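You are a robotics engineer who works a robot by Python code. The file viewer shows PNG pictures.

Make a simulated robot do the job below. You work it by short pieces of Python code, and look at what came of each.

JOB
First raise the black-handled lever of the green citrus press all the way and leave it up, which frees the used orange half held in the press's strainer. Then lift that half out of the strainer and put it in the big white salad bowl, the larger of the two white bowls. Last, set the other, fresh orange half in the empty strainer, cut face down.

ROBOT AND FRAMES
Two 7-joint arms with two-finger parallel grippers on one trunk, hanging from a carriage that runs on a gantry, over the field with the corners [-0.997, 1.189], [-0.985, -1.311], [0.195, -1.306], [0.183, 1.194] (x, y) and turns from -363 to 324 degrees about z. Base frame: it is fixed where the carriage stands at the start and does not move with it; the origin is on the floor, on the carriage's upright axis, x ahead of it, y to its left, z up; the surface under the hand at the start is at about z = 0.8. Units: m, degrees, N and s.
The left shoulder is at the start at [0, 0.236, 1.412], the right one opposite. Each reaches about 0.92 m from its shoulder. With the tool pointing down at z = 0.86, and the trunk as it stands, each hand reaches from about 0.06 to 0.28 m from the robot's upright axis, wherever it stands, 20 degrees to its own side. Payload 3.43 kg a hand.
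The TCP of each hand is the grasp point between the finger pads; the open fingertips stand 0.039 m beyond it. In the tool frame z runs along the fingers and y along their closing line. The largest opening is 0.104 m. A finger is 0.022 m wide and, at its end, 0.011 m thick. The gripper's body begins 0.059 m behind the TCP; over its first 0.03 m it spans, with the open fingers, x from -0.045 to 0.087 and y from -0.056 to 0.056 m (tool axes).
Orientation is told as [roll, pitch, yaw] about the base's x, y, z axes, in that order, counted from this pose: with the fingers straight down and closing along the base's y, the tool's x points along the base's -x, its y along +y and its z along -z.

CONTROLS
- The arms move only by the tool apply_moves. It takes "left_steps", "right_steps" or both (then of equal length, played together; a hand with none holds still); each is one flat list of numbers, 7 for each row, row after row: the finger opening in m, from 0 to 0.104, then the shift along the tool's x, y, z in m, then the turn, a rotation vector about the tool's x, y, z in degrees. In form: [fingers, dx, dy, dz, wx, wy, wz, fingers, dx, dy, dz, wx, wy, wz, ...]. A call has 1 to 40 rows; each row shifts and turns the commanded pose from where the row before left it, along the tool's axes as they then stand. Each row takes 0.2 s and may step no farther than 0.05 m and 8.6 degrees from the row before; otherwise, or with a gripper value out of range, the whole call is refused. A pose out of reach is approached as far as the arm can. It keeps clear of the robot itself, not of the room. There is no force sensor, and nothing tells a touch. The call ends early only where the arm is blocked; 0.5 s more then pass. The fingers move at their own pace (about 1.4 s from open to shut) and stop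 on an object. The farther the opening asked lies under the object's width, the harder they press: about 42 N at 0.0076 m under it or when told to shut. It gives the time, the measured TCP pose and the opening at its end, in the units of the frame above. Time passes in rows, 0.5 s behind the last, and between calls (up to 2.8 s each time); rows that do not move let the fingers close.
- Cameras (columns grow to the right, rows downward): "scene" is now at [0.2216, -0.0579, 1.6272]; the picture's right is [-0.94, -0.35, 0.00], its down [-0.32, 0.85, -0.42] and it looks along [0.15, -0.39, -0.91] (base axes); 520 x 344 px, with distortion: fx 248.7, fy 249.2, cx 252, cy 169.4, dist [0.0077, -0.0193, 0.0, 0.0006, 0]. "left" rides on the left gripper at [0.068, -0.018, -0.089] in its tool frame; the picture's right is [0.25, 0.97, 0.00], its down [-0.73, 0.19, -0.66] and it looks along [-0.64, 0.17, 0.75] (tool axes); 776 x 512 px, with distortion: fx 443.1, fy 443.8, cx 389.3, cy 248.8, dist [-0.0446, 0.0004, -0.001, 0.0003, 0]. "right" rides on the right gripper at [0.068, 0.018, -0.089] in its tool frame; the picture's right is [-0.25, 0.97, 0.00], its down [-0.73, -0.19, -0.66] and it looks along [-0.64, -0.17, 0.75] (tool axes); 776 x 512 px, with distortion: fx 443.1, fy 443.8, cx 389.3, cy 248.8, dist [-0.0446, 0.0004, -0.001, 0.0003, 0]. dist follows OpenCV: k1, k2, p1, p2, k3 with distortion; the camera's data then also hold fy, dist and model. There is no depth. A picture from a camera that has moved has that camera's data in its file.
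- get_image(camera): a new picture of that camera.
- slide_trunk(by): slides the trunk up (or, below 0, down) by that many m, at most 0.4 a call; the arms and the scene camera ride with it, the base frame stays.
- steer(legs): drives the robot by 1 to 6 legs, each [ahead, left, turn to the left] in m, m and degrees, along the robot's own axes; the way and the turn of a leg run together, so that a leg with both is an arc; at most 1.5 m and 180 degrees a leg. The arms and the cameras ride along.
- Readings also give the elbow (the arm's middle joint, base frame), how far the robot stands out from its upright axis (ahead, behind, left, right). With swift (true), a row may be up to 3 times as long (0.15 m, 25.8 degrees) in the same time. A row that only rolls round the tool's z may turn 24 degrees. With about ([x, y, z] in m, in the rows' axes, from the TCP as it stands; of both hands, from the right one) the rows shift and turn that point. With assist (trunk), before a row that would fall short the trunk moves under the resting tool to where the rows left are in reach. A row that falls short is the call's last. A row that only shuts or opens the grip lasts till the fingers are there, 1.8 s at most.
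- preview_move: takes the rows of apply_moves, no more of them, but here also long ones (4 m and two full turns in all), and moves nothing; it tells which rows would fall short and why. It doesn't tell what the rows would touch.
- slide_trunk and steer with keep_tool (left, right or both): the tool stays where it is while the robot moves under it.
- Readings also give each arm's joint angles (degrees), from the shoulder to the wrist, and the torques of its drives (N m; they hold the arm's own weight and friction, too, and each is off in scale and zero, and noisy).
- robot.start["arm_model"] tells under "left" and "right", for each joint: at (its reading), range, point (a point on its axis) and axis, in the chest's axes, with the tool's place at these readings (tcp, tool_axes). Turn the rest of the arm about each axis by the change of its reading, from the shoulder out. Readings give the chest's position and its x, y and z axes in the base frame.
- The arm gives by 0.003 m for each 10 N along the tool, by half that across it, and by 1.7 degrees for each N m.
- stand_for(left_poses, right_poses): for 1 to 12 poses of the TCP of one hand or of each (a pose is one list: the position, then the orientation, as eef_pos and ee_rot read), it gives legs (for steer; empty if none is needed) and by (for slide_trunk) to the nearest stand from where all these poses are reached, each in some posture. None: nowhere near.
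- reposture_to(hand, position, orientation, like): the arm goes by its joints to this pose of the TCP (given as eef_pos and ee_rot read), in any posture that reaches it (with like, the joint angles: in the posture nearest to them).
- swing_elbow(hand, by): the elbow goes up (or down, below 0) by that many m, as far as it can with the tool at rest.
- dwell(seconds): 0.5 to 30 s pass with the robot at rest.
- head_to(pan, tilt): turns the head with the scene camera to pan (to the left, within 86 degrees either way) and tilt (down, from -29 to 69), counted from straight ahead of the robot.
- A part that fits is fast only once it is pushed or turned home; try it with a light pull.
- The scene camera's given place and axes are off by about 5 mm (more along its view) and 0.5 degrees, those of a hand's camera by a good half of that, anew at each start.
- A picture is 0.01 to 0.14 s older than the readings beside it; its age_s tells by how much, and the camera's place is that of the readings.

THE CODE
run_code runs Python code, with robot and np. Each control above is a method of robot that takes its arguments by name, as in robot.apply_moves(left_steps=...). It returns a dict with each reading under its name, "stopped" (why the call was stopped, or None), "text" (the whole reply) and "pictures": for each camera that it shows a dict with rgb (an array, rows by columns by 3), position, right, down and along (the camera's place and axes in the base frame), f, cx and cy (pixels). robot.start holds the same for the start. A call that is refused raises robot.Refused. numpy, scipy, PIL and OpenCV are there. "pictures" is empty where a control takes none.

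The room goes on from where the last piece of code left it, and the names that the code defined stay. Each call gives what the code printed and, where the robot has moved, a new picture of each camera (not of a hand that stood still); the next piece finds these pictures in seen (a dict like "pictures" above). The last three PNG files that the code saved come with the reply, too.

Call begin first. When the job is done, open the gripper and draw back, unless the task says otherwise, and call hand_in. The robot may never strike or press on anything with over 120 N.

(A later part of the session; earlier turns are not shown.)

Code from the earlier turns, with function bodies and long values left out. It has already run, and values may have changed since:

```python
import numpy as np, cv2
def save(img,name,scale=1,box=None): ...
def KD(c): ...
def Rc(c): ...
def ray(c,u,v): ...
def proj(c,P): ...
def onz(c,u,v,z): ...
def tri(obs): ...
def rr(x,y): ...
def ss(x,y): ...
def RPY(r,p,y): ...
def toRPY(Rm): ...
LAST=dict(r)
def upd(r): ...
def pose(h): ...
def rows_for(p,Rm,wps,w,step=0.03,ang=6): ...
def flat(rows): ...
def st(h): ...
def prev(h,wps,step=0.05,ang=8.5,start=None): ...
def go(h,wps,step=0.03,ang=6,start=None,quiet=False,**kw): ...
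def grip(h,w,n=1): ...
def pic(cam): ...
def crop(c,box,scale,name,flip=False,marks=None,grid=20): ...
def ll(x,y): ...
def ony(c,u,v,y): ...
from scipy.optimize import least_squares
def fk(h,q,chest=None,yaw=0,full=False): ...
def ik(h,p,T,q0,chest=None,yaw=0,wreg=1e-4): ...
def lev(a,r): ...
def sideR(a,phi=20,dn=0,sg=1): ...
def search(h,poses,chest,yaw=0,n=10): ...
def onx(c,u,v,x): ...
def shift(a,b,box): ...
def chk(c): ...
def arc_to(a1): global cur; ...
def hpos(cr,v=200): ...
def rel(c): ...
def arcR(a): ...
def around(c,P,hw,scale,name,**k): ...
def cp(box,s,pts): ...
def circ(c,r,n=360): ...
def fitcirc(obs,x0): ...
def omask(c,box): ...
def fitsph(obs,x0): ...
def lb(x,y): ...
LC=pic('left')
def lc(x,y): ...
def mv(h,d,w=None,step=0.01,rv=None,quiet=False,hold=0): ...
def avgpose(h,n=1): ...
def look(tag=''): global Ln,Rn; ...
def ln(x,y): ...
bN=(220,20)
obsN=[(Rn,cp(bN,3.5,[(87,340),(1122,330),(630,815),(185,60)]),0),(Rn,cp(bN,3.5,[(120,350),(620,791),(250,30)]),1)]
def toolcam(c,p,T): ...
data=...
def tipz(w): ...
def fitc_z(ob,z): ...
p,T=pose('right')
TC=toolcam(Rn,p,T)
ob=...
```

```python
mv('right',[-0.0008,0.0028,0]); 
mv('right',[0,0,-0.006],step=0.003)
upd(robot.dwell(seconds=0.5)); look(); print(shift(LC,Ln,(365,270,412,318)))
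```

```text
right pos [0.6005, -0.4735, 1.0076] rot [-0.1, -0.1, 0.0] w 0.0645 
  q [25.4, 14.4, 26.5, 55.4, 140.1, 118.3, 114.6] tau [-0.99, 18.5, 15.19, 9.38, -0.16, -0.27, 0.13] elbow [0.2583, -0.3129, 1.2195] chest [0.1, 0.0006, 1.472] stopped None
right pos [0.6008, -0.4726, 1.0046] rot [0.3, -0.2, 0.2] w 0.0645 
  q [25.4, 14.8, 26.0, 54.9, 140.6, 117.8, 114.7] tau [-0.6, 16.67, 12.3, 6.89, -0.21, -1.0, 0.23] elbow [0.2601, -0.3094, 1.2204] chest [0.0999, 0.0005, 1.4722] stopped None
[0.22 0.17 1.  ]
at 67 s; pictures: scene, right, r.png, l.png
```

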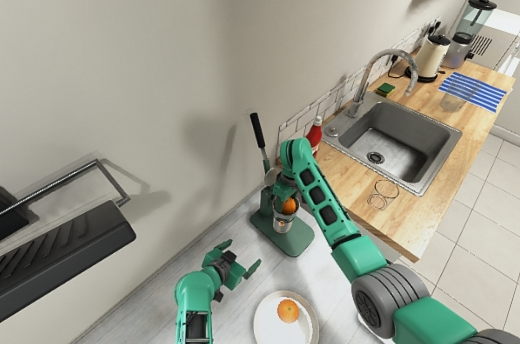

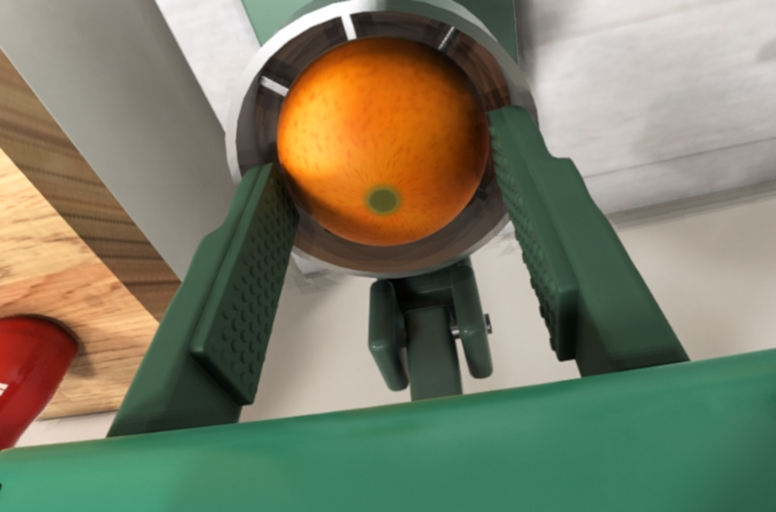

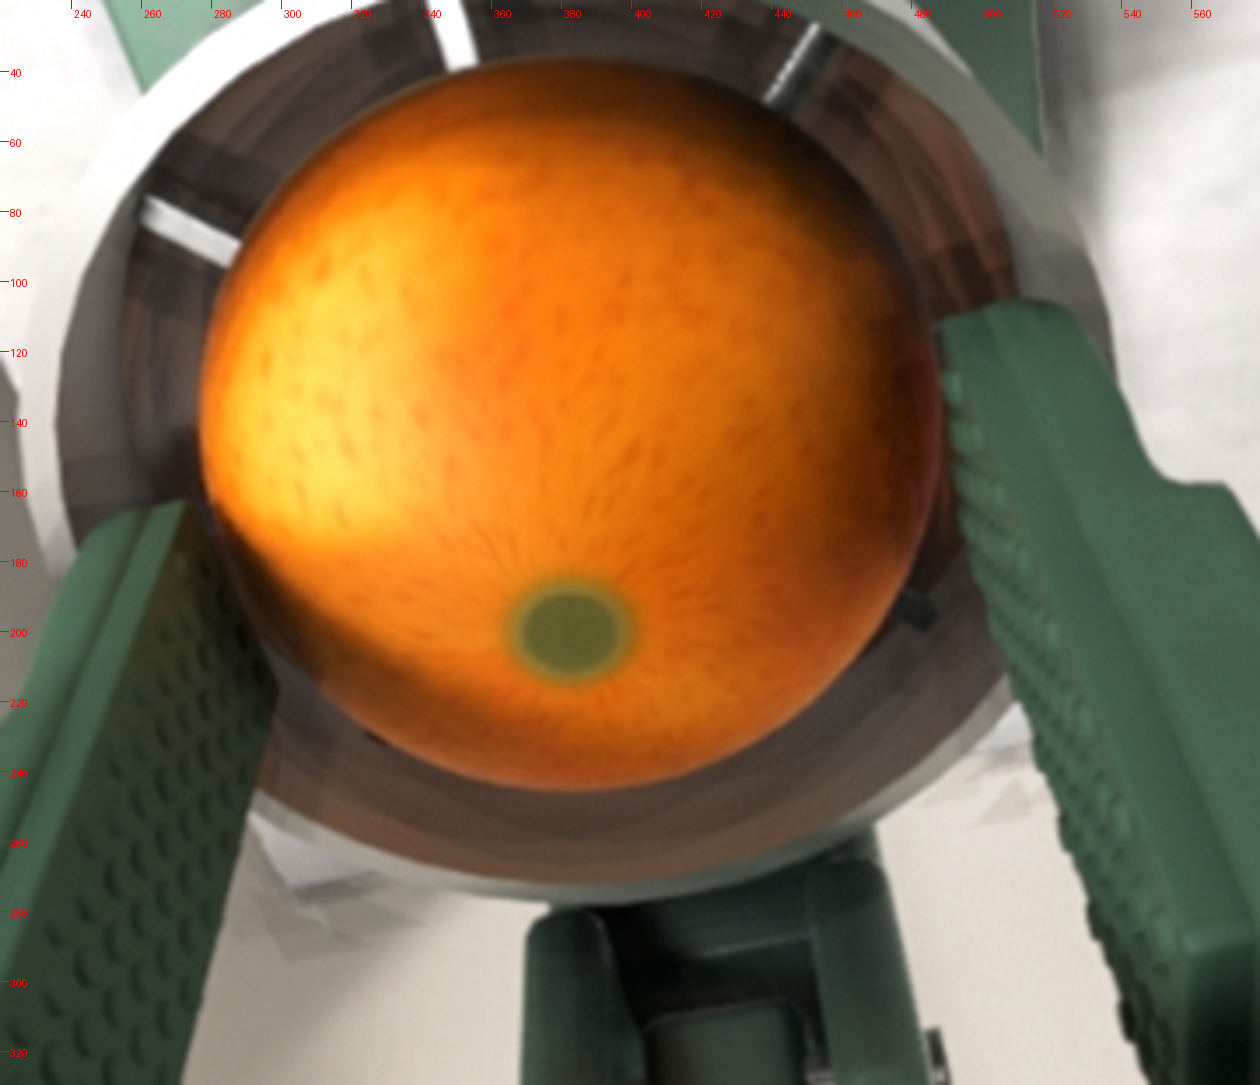

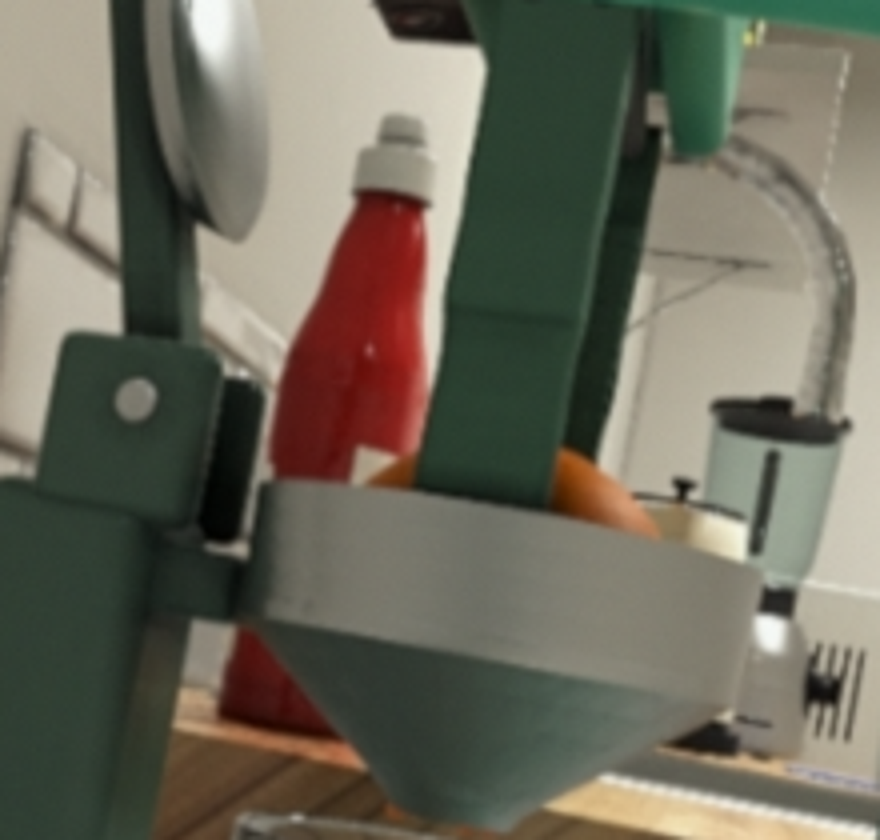

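```python
TC=toolcam(Rn,*pose('right'))
ob=[(TC,cp(bN,3.5,[(20,420),(1113,350),(620,905),(143,92)]),0),(TC,cp(bN,3.5,[(56,420),(610,883),(215,65),(1075,250),(910,25)]),1)]
def f(x): return np.array([np.hypot(*(onz(c,u,v,0.034)[:2]-x[:2]))-x[2+k] for c,pts,k in ob for u,v in pts])
s=least_squares(f,[0.,0.,0.048,0.045]);print(s.x,(s.fun*1000).round(1))
mv('right',[0,0,0.006],step=0.003)
mv('right',[0,-0.001,0])
mv('right',[0,0,-0.005],step=0.0025)
upd(robot.dwell(seconds=0.5)); look(); print(shift(LC,Ln,(365,270,412,318)))
```

```text
[ 0.0005 -0.0017  0.0486  0.0465] [ 0.3 -1.2  0.9 -0.  -0.7 -0.5 -0.   0.1  1.1]
right pos [0.5998, -0.4719, 1.0077] rot [-0.1, -0.2, 0.2] w 0.0645 
  q [25.3, 14.3, 26.5, 55.4, 140.0, 118.4, 114.5] tau [-1.18, 18.41, 14.95, 9.69, -0.13, -0.32, 0.13] elbow [0.2583, -0.3096, 1.2173] chest [0.1001, 0.0006, 1.4719] stopped None
right pos [0.5997, -0.4718, 1.0075] rot [-0.1, -0.2, 0.1] w 0.0645 
  q [25.3, 14.3, 26.5, 55.5, 140.0, 118.4, 114.5] tau [-0.91, 18.42, 15.25, 9.17, -0.14, -0.31, 0.12] elbow [0.2583, -0.3096, 1.2173] chest [0.1, 0.0006, 1.472] stopped None
right pos [0.5998, -0.4731, 1.0044] rot [0.0, -0.2, 0.1] w 0.0645 
  q [25.4, 14.6, 26.1, 55.2, 140.4, 117.8, 114.8] tau [-0.18, 17.15, 13.54, 8.7, -0.11, -0.62, 0.07] elbow [0.2575, -0.311, 1.2212] chest [0.1001, 0.0005, 1.472] stopped None
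[-0.11 -0.04  1.  ]
at 69 s; pictures: scene, r.png, l.png
```

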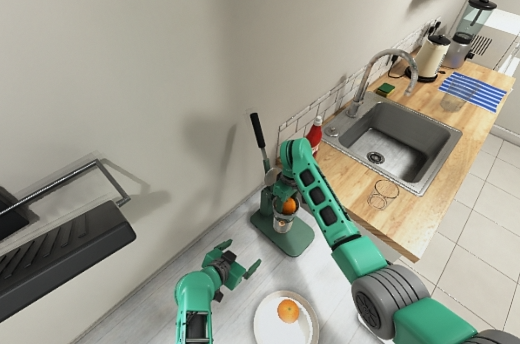

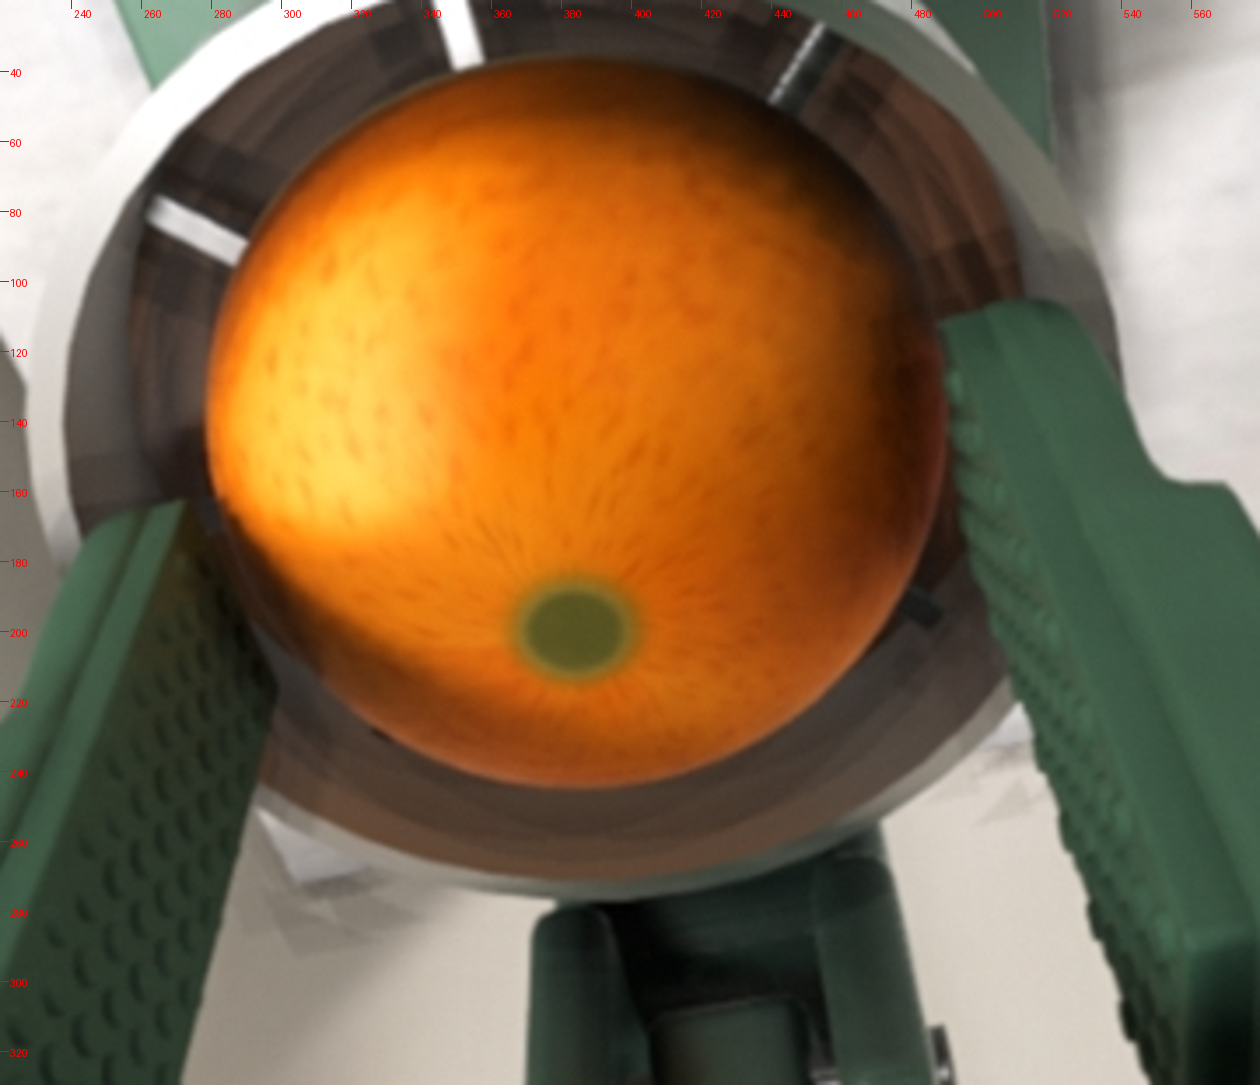

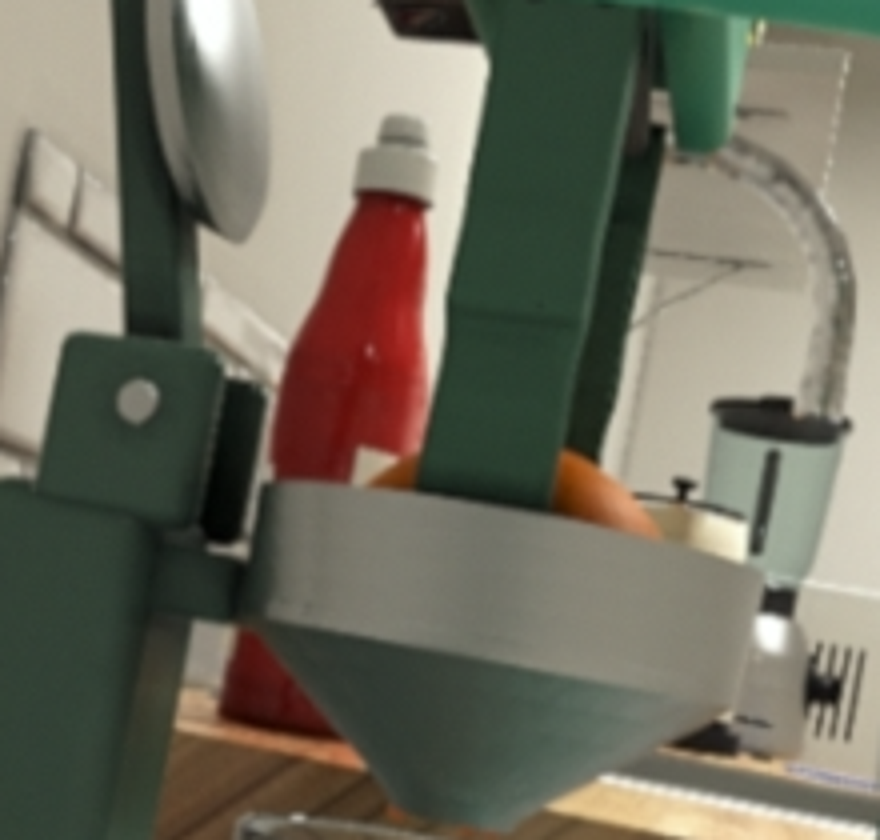

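```python
grip('right',0.058,4)
upd(robot.dwell(seconds=0.5)); st('right'); look(); print(shift(LC,Ln,(365,270,412,318)))
```

```text
right pos [0.6004, -0.4733, 1.0016] rot [0.0, -0.5, 0.2] w 0.0587 
  q [25.5, 14.5, 25.8, 55.3, 140.8, 117.2, 115.1] tau [-0.9, 17.92, 14.89, 9.47, -0.17, -0.38, 0.13] elbow [0.2572, -0.3102, 1.219] chest [0.1001, 0.0005, 1.4719] stopped None
right pos [0.6003, -0.473, 1.0014] rot [-0.1, -0.5, 0.2] w 0.0571 
  q [25.5, 14.3, 25.9, 55.4, 140.8, 117.1, 115.2] tau [-0.78, 18.9, 14.96, 9.24, -0.06, -0.4, 0.16] elbow [0.2554, -0.3139, 1.2177] chest [0.1, 0.0006, 1.472] stopped None
[ 0.05 -0.04  1.  ]
at 71 s; pictures: scene, right, r.png, l.png
```

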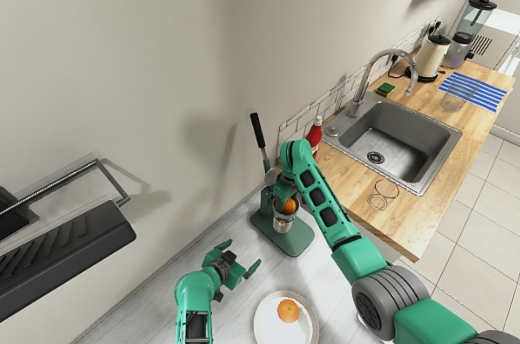

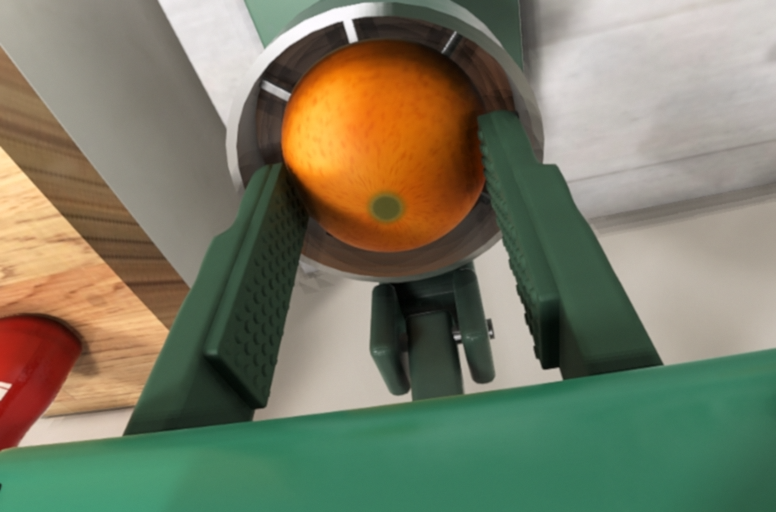

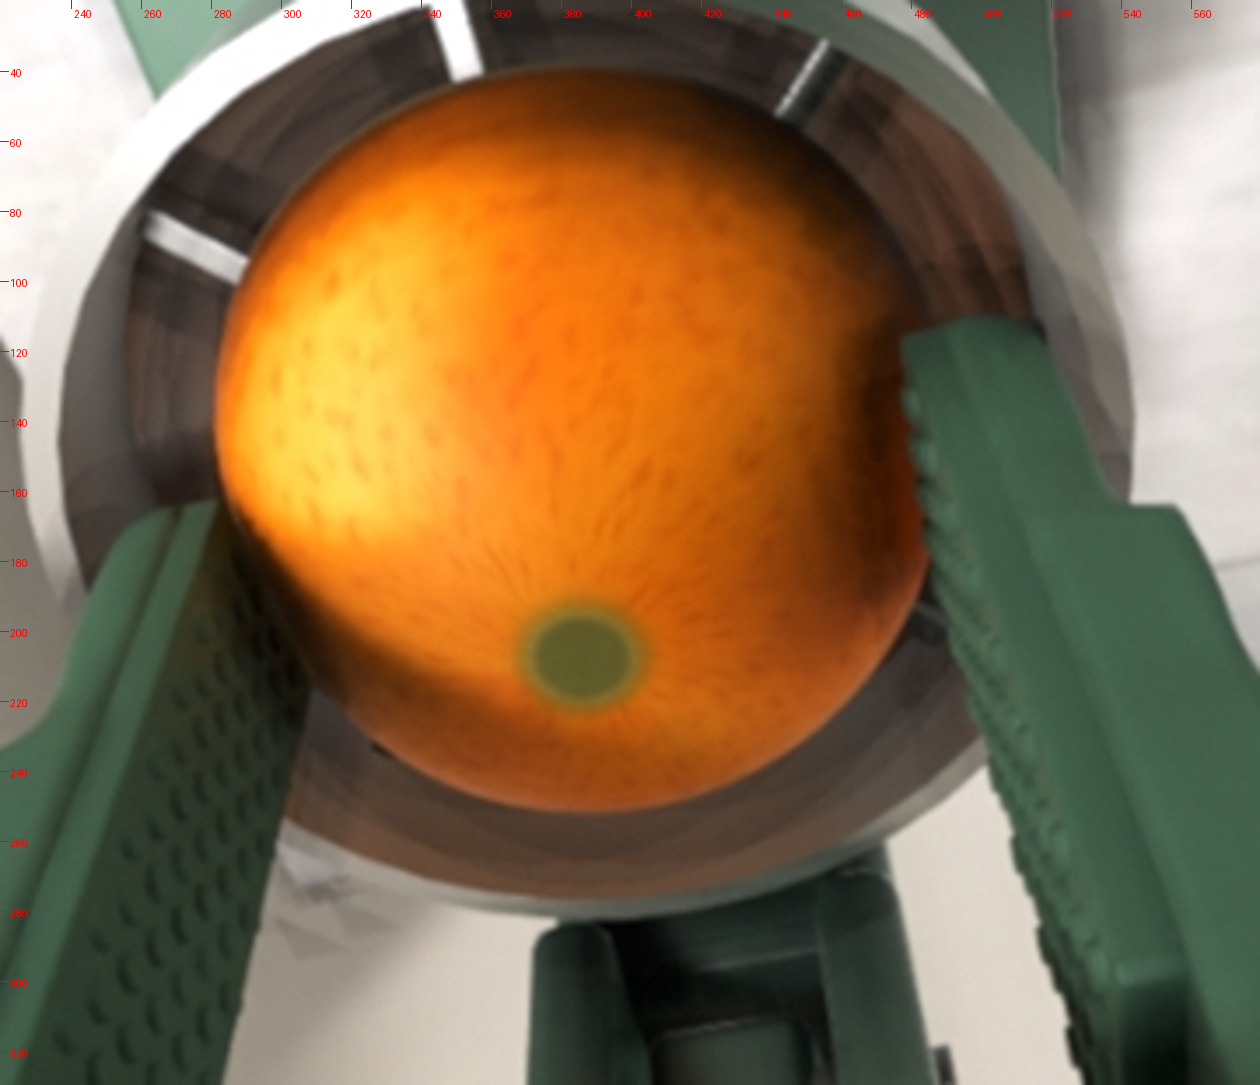

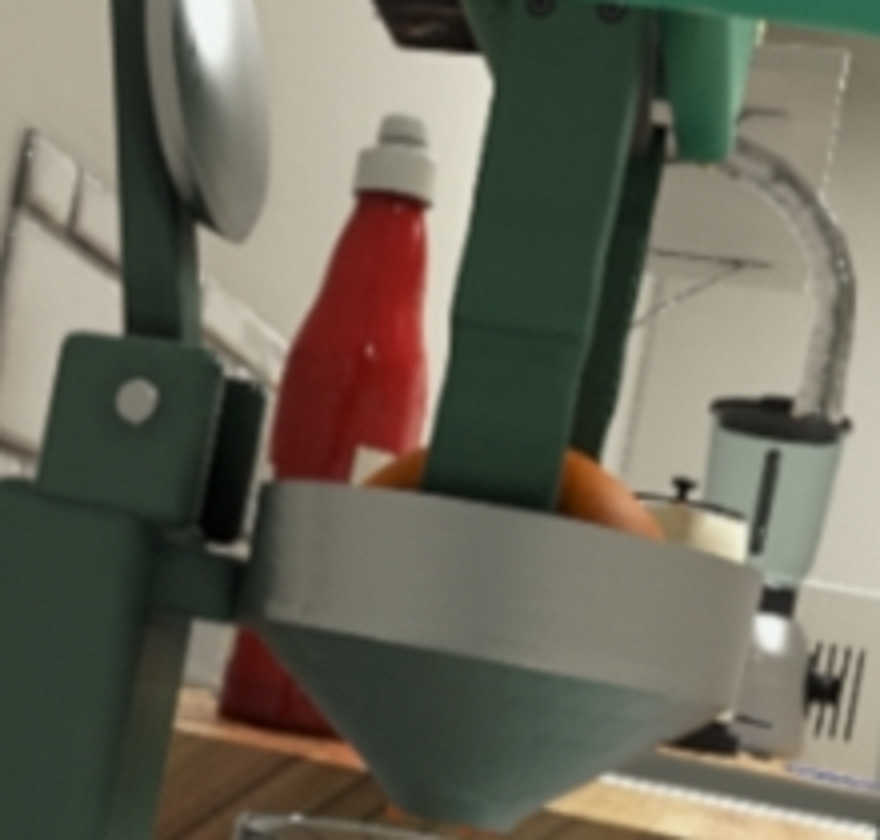

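```python
def stem(c,box=(330,120,450,280)):
    im=c['rgb'][box[1]:box[3],box[0]:box[2]].astype(float)
    m=((im[...,1]>0.8*im[...,0])&(im[...,2]<0.7*im[...,1])&(im[...,1]>40)&(im[...,0]<170)).astype(np.uint8)
    n,l,s_,ce=cv2.connectedComponentsWithStats(m)
    if n<2: return None
    k=1+np.argmax(s_[1:,4]); return (ce[k]+box[:2]).round(1),int(s_[k,4])
print(stem(Rn))
mv('right',[0,0,0.008],step=0.003)
upd(robot.dwell(seconds=1)); look(); print(stem(Rn),LAST['right_width'])
```

```text
(array([385.8, 207.3]), 582)
right pos [0.6011, -0.4748, 1.0097] rot [-0.1, -0.5, 0.2] w 0.059 
  q [25.5, 14.2, 26.7, 55.8, 140.0, 118.6, 114.2] tau [-0.71, 19.57, 15.34, 9.17, -0.14, -0.25, 0.09] elbow [0.2576, -0.3091, 1.2184] chest [0.1, 0.0006, 1.472] stopped None
(array([385.7, 206.1]), 575) 0.0593
at 73 s; pictures: scene, right, r.png, l.png
```

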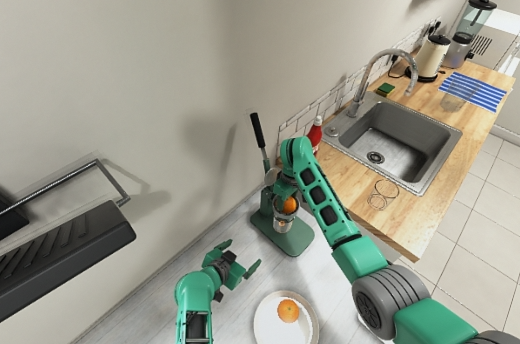

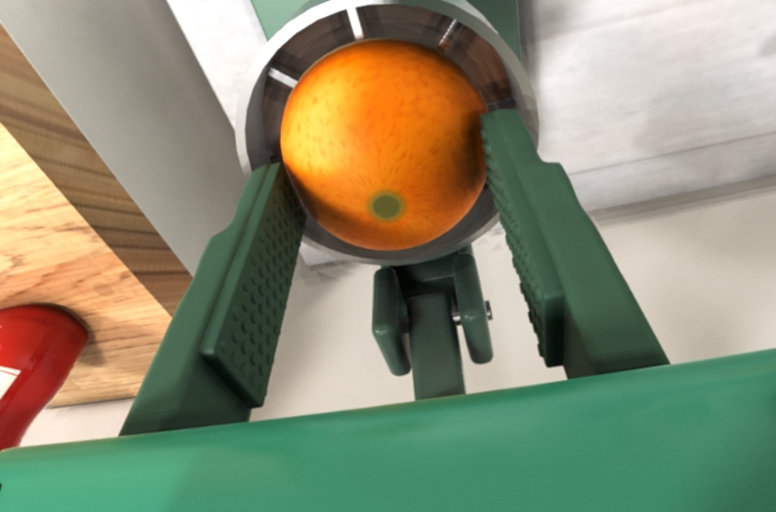

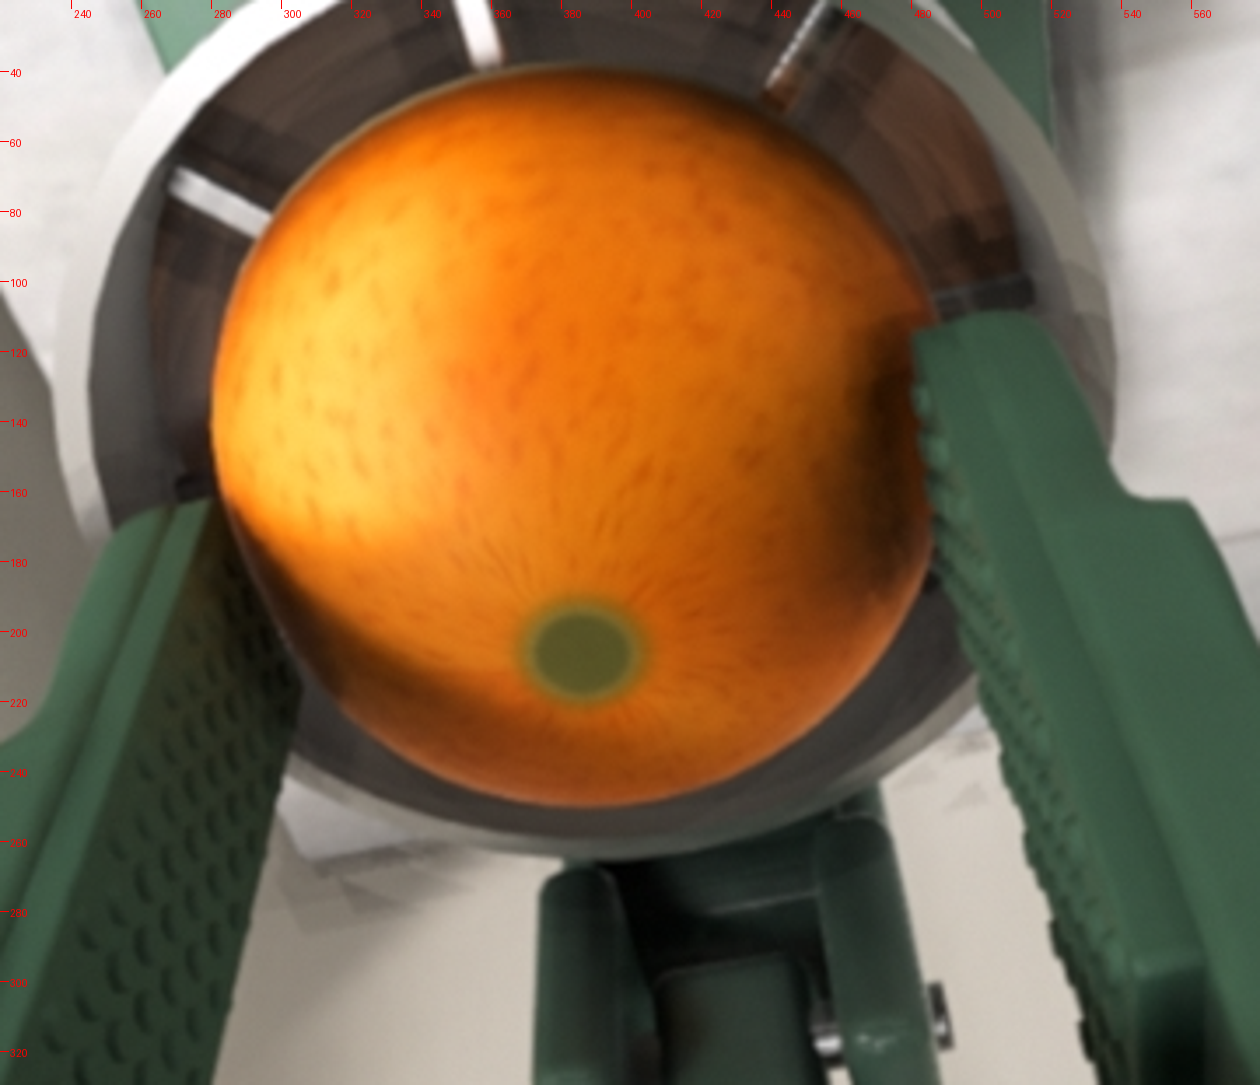

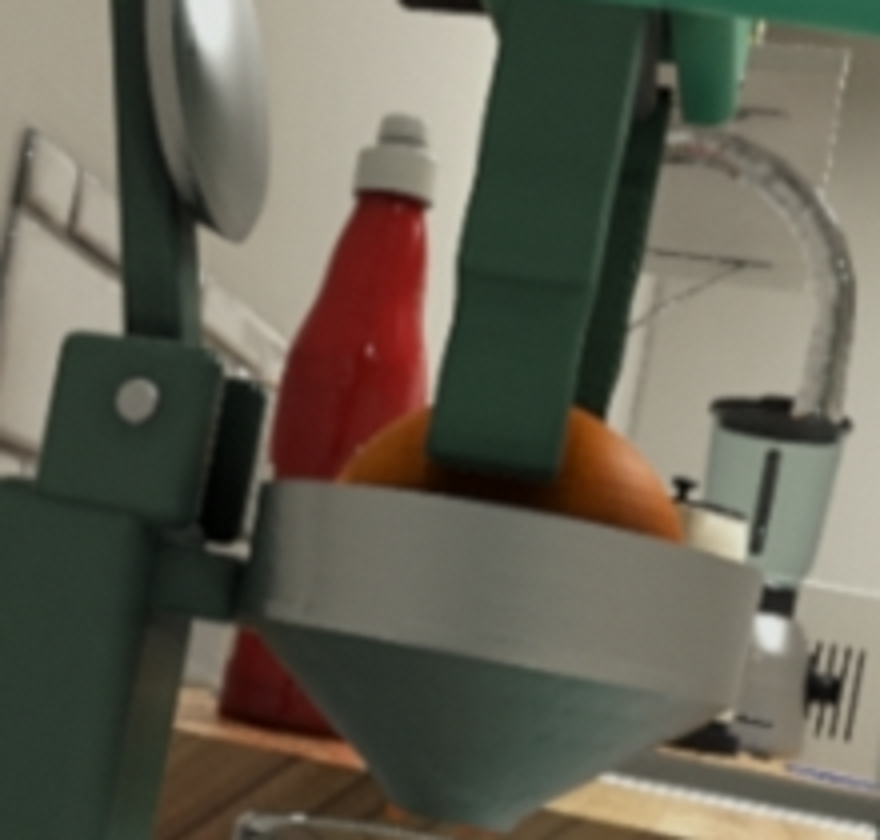

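```python
for i in range(3):
    upd(robot.dwell(seconds=2)); c=pic('right'); print(stem(c),LAST['right_width'])
# bowl rim from the first scene picture
rim=[ss(809,735),ss(930,612),ss(1073,760),ss(955,884),ss(845,645),ss(1030,655),ss(1040,850),ss(850,835)]
base=[ss(865,750),ss(920,690),ss(980,750),ss(922,811)]
def cf(ob,z):
    P=np.array([onz(*o,z)[:2] for o in ob]); s=least_squares(lambda x:np.hypot(*(P-x[:2]).T)-x[2],[*P.mean(0),0.1]); return s.x
print('base',cf(base,0.81))
for z in (0.88,0.9,0.92,0.94): print(z,cf(rim,z))
```

```text
(array([385.7, 206.1]), 581) 0.0593
(array([385.8, 206.1]), 575) 0.0593
(array([385.7, 206.1]), 578) 0.0593
base [ 0.094  -0.2121  0.0606]
0.88 [ 0.0909 -0.2148  0.1264]
0.9 [ 0.0944 -0.2106  0.123 ]
0.92 [ 0.0979 -0.2064  0.1196]
0.94 [ 0.1014 -0.2022  0.1162]
at 79 s; pictures: scene
```

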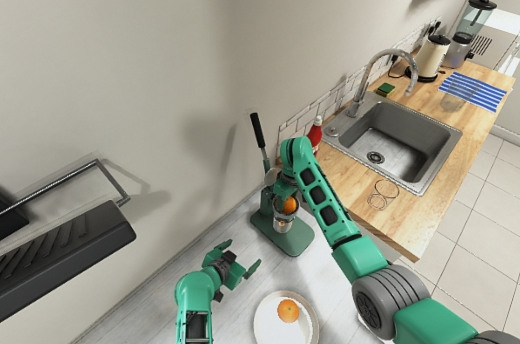

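```python
mv('right',[0,0,0.05],step=0.006)
upd(robot.dwell(seconds=0.5)); Rh=pic('right'); Lh=pic('left'); print(stem(Rh))
crop(Lh,(200,190,420,400),4,'l.png',flip=True,grid=0)
mv('right',[-0.07,0,0.0],step=0.012)
c=pic('right'); print(stem(c))
prev('left',[([0.56,-0.05,1.0],RPY(0,-40,-80)),([0.45,0.2,1.12],RPY(0,-10,-20))])
print(robot.stand_for(right_poses=[[0.094,-0.211,1.03,0,0,0],[0.094,-0.211,0.86,0,0,0]])['text'])
```

```text
right pos [0.5999, -0.4728, 1.059] rot [-0.1, -0.5, 0.2] w 0.0593 
  q [25.4, 12.8, 32.2, 57.9, 134.2, 128.4, 108.6] tau [0.12, 18.64, 15.95, 9.69, -0.18, -0.31, 0.1] elbow [0.2588, -0.3117, 1.2268] chest [0.1, 0.0006, 1.472] stopped None
(array([386., 206.]), 574)
right pos [0.5285, -0.4746, 1.0593] rot [-0.1, -0.6, 0.2] w 0.0587 
  q [29.2, -3.1, 39.3, 70.5, 129.9, 134.9, 100.4] tau [-0.53, 15.9, 15.02, 9.38, -0.19, -0.23, 0.14] elbow [0.2016, -0.2925, 1.2033] chest [0.0999, 0.0006, 1.472] stopped None
(array([385.9, 206.5]), 570)
12 rows: every row is in reach
legs: []
by: 0.1
at 83 s; pictures: scene, right, l.png
```

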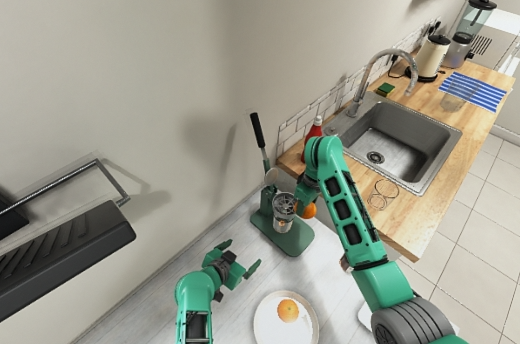

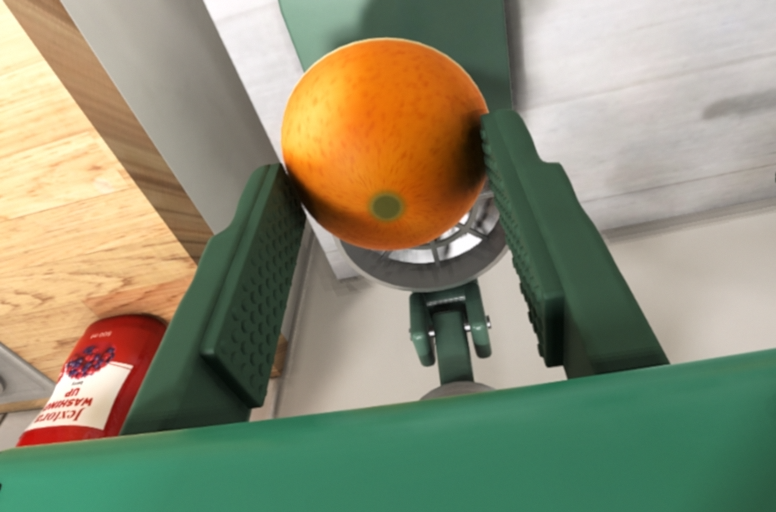

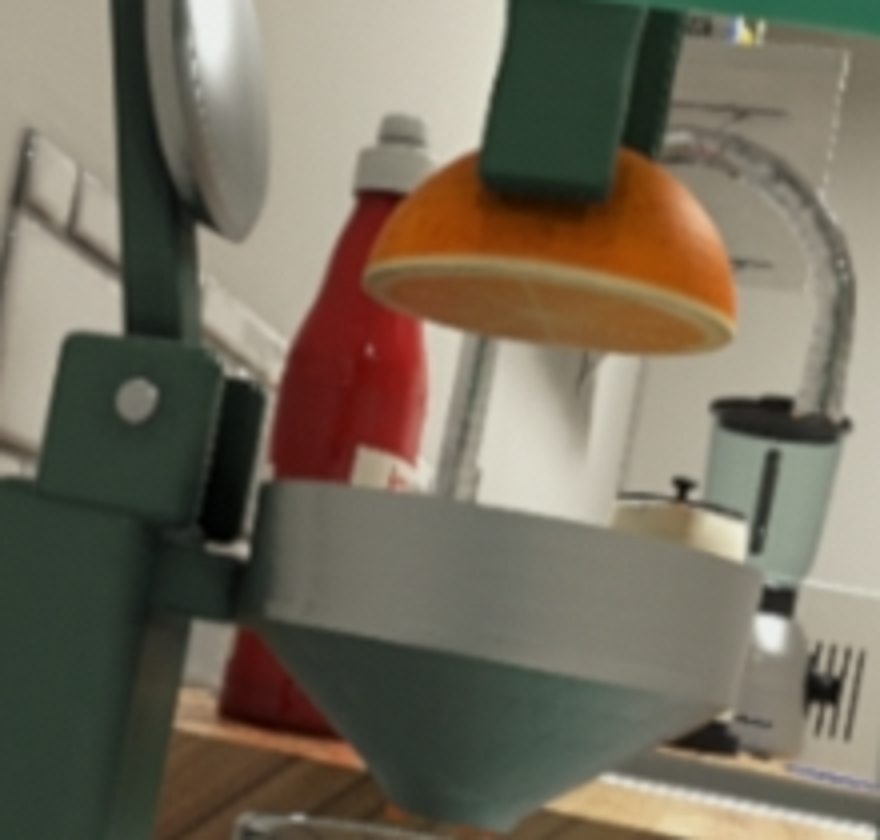

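```python
def lh(x,y): return (Lh,420-x/4-.5,400-y/4-.5)
a_,b_=ony(*lh(364,280),-0.473),ony(*lh(738,330),-0.473); print(a_,b_,'tip',ony(*lh(545,195),-0.473+0.033))
go('left',[([0.56,-0.05,1.0],RPY(0,-40,-80)),([0.45,0.2,1.12],RPY(0,-10,-20))])
go('right',[([0.45,-0.36,1.05],RPY(0,0,0))],step=0.015)
print(stem(pic('right')))
prev('right',[([0.43,-0.211,1.02],RPY(0,0,0)),([0.43,-0.211,0.86],RPY(0,0,0))])
```

```text
[ 0.6369 -0.473   1.0213] [ 0.5649 -0.473   1.0209] tip [ 0.5998 -0.44    1.0331]
left pos [0.4463, 0.1972, 1.1212] rot [0.0, -9.6, -19.6] w 0.1042 
  q [-4.9, -36.1, 44.6, 110.3, 57.2, -140.8, 40.9] tau [-0.61, 8.51, 10.92, 9.17, 0.22, -0.07, -0.08] elbow [0.0659, 0.2383, 1.1847] chest [0.101, 0.0006, 1.4698] stopped None
right pos [0.4496, -0.3572, 1.0526] rot [0.1, 0.4, -0.4] w 0.0587 
  q [19.0, -28.8, 44.4, 92.4, 126.6, 139.0, 108.1] tau [-0.51, 8.99, 12.65, 9.26, -0.15, -0.28, 0.05] elbow [0.1024, -0.2358, 1.1831] chest [0.1001, -0.0008, 1.4711] stopped None
(array([385.4, 207. ]), 573)
8 rows: every row is in reach
at 90 s; pictures: scene, right, left
```

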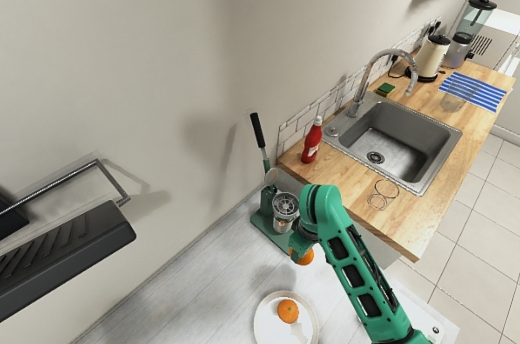

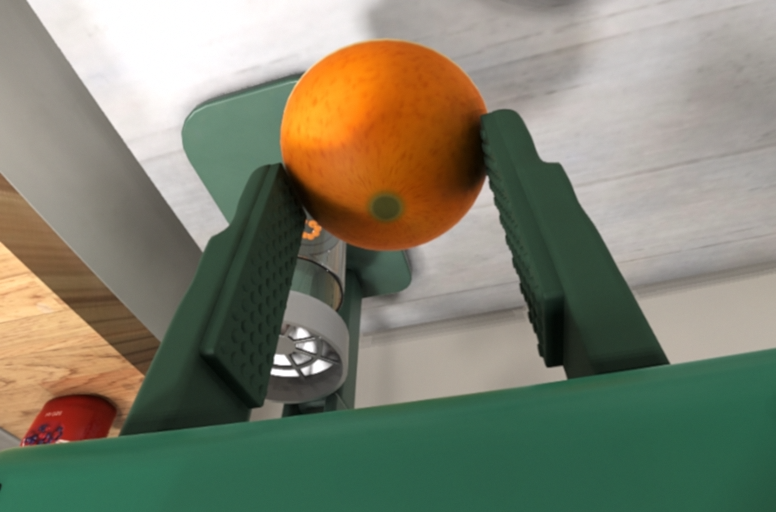

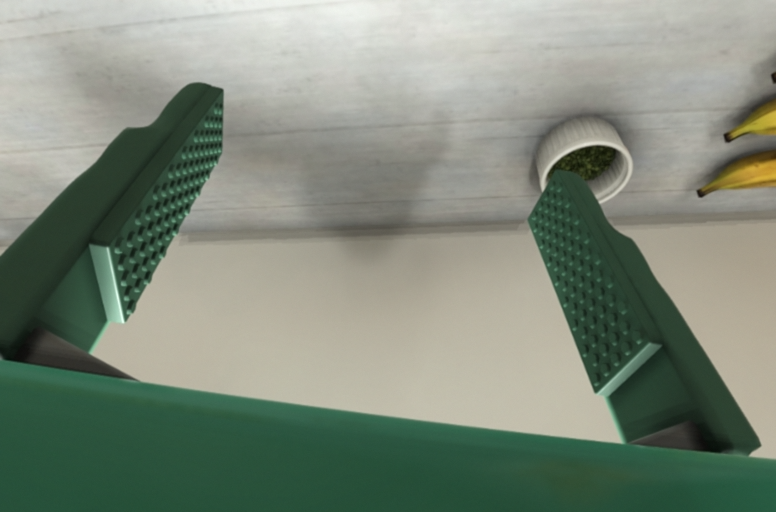

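```python
upd(robot.steer(legs=[[-0.35,0,0]])); st('right'); print(stem(pic('right')))
upd(robot.head_to(pan=-50,tilt=66))
go('right',[([0.094,-0.211,1.03],RPY(0,0,0))],step=0.015)
Rb=pic('right');Sb=pic('scene'); print(stem(Rb))
crop(Sb,(100,20,420,300),3.5,'s.png',marks=np.r_[circ([0.094,-0.211,0.90],0.123,24),circ([0.094,-0.211,0.808],0.06,12)])
```

```text
right pos [0.0972, -0.3587, 1.0513] rot [-0.1, 0.4, -1.0] w 0.0587 
  q [19.0, -28.7, 44.4, 92.3, 126.6, 139.1, 108.0] tau [-0.9, 9.17, 13.11, 8.97, -0.15, -0.23, 0.07] elbow [-0.2474, -0.2345, 1.1831] chest [-0.2486, 0.0015, 1.472] stopped None
(array([386. , 205.3]), 561)
right pos [0.0943, -0.2124, 1.0289] rot [0.1, 0.1, -0.2] w 0.0587 
  q [-4.4, -30.0, 36.6, 99.4, 129.9, 134.8, 133.6] tau [-1.1, 8.21, 11.92, 9.35, -0.15, -0.33, 0.15] elbow [-0.2782, -0.2363, 1.1754] chest [-0.2508, 0.0019, 1.4716] stopped None
(array([386.6, 206. ]), 584)
at 97 s; pictures: scene, right, left, s.png
```

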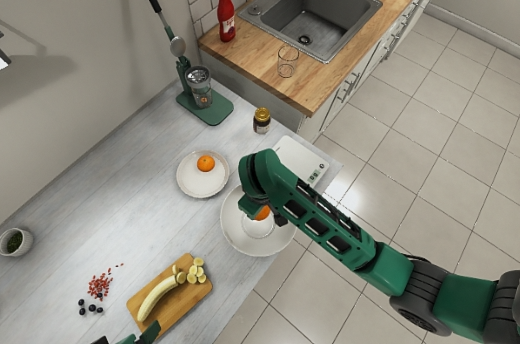

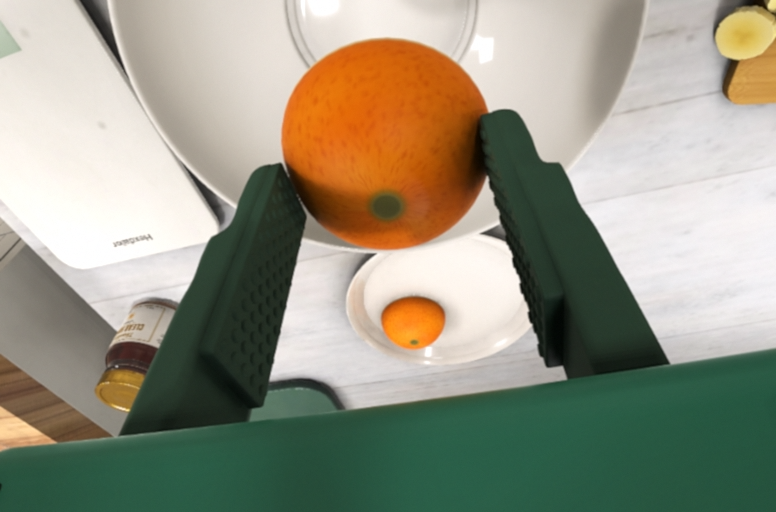

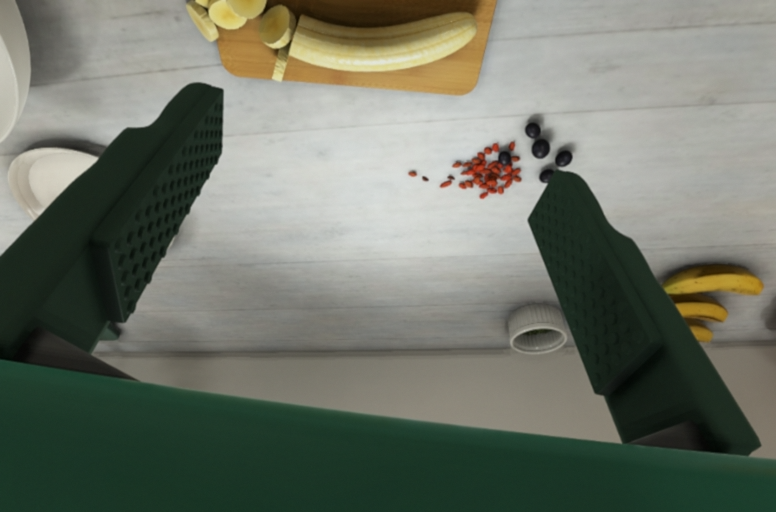

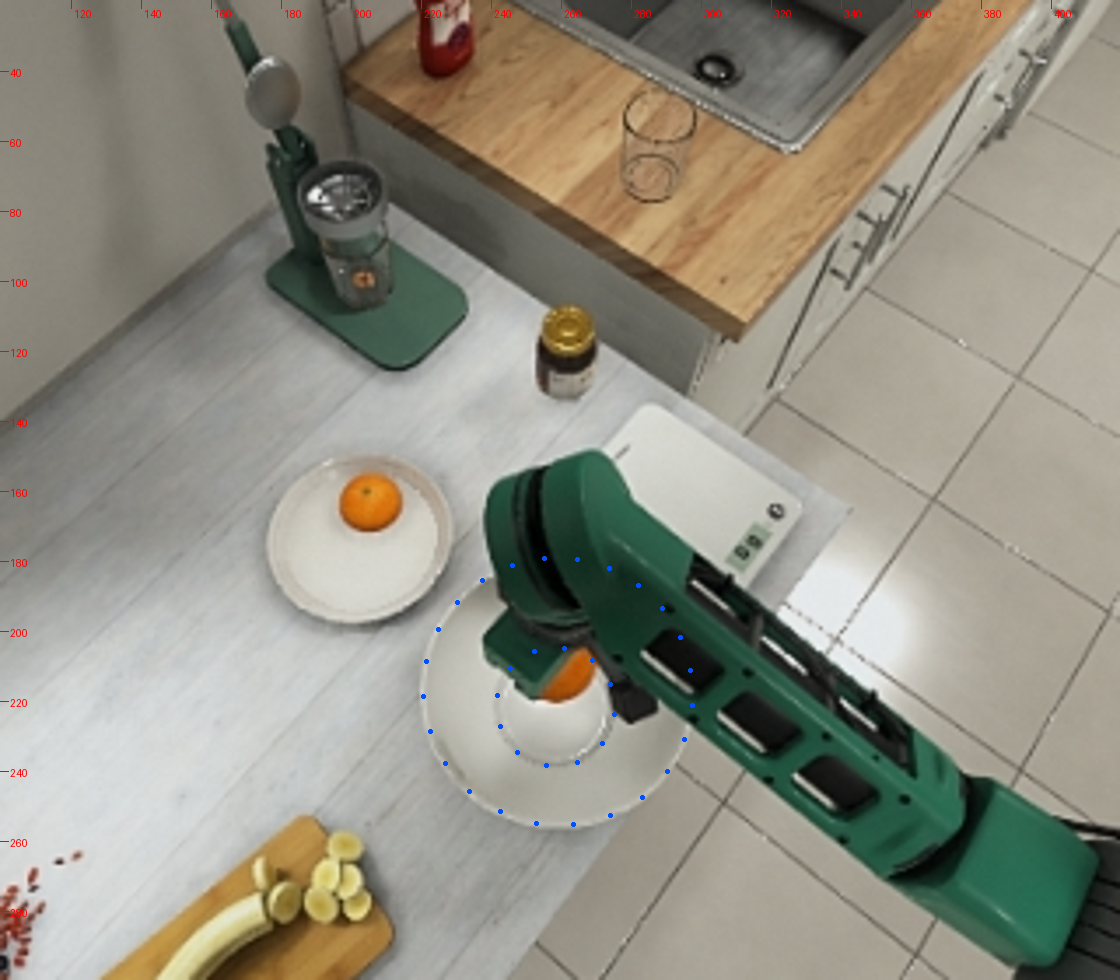

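```python
mv('right',[0,0,-0.13],step=0.015)
upd(robot.dwell(seconds=0.5)); Rb2=pic('right'); print(stem(Rb2))
crop(Rb,(260,0,520,130),4,'a.png'); crop(Rb2,(180,0,600,300),3,'b.png')
print('fresh stem',tri([ss(676,606),(Sb,100+367/3.5-.5,20+491/3.5-.5),(Rb,414,342.5)]))
```

```text
right pos [0.0971, -0.2118, 0.8984] rot [0.0, 0.1, -0.2] w 0.0587 
  q [-4.3, -22.3, 21.6, 89.1, 145.7, 107.6, 149.4] tau [-1.2, 7.64, 10.81, 9.62, 0.05, -0.31, 0.16] elbow [-0.2773, -0.2362, 1.1575] chest [-0.2509, 0.0019, 1.4716] stopped None
(array([386.4, 205.6]), 578)
fresh stem (array([ 0.394 , -0.2594,  0.8342]), [0.6, 0.8, 2.7])
at 99 s; pictures: scene, right, a.png, b.png
```

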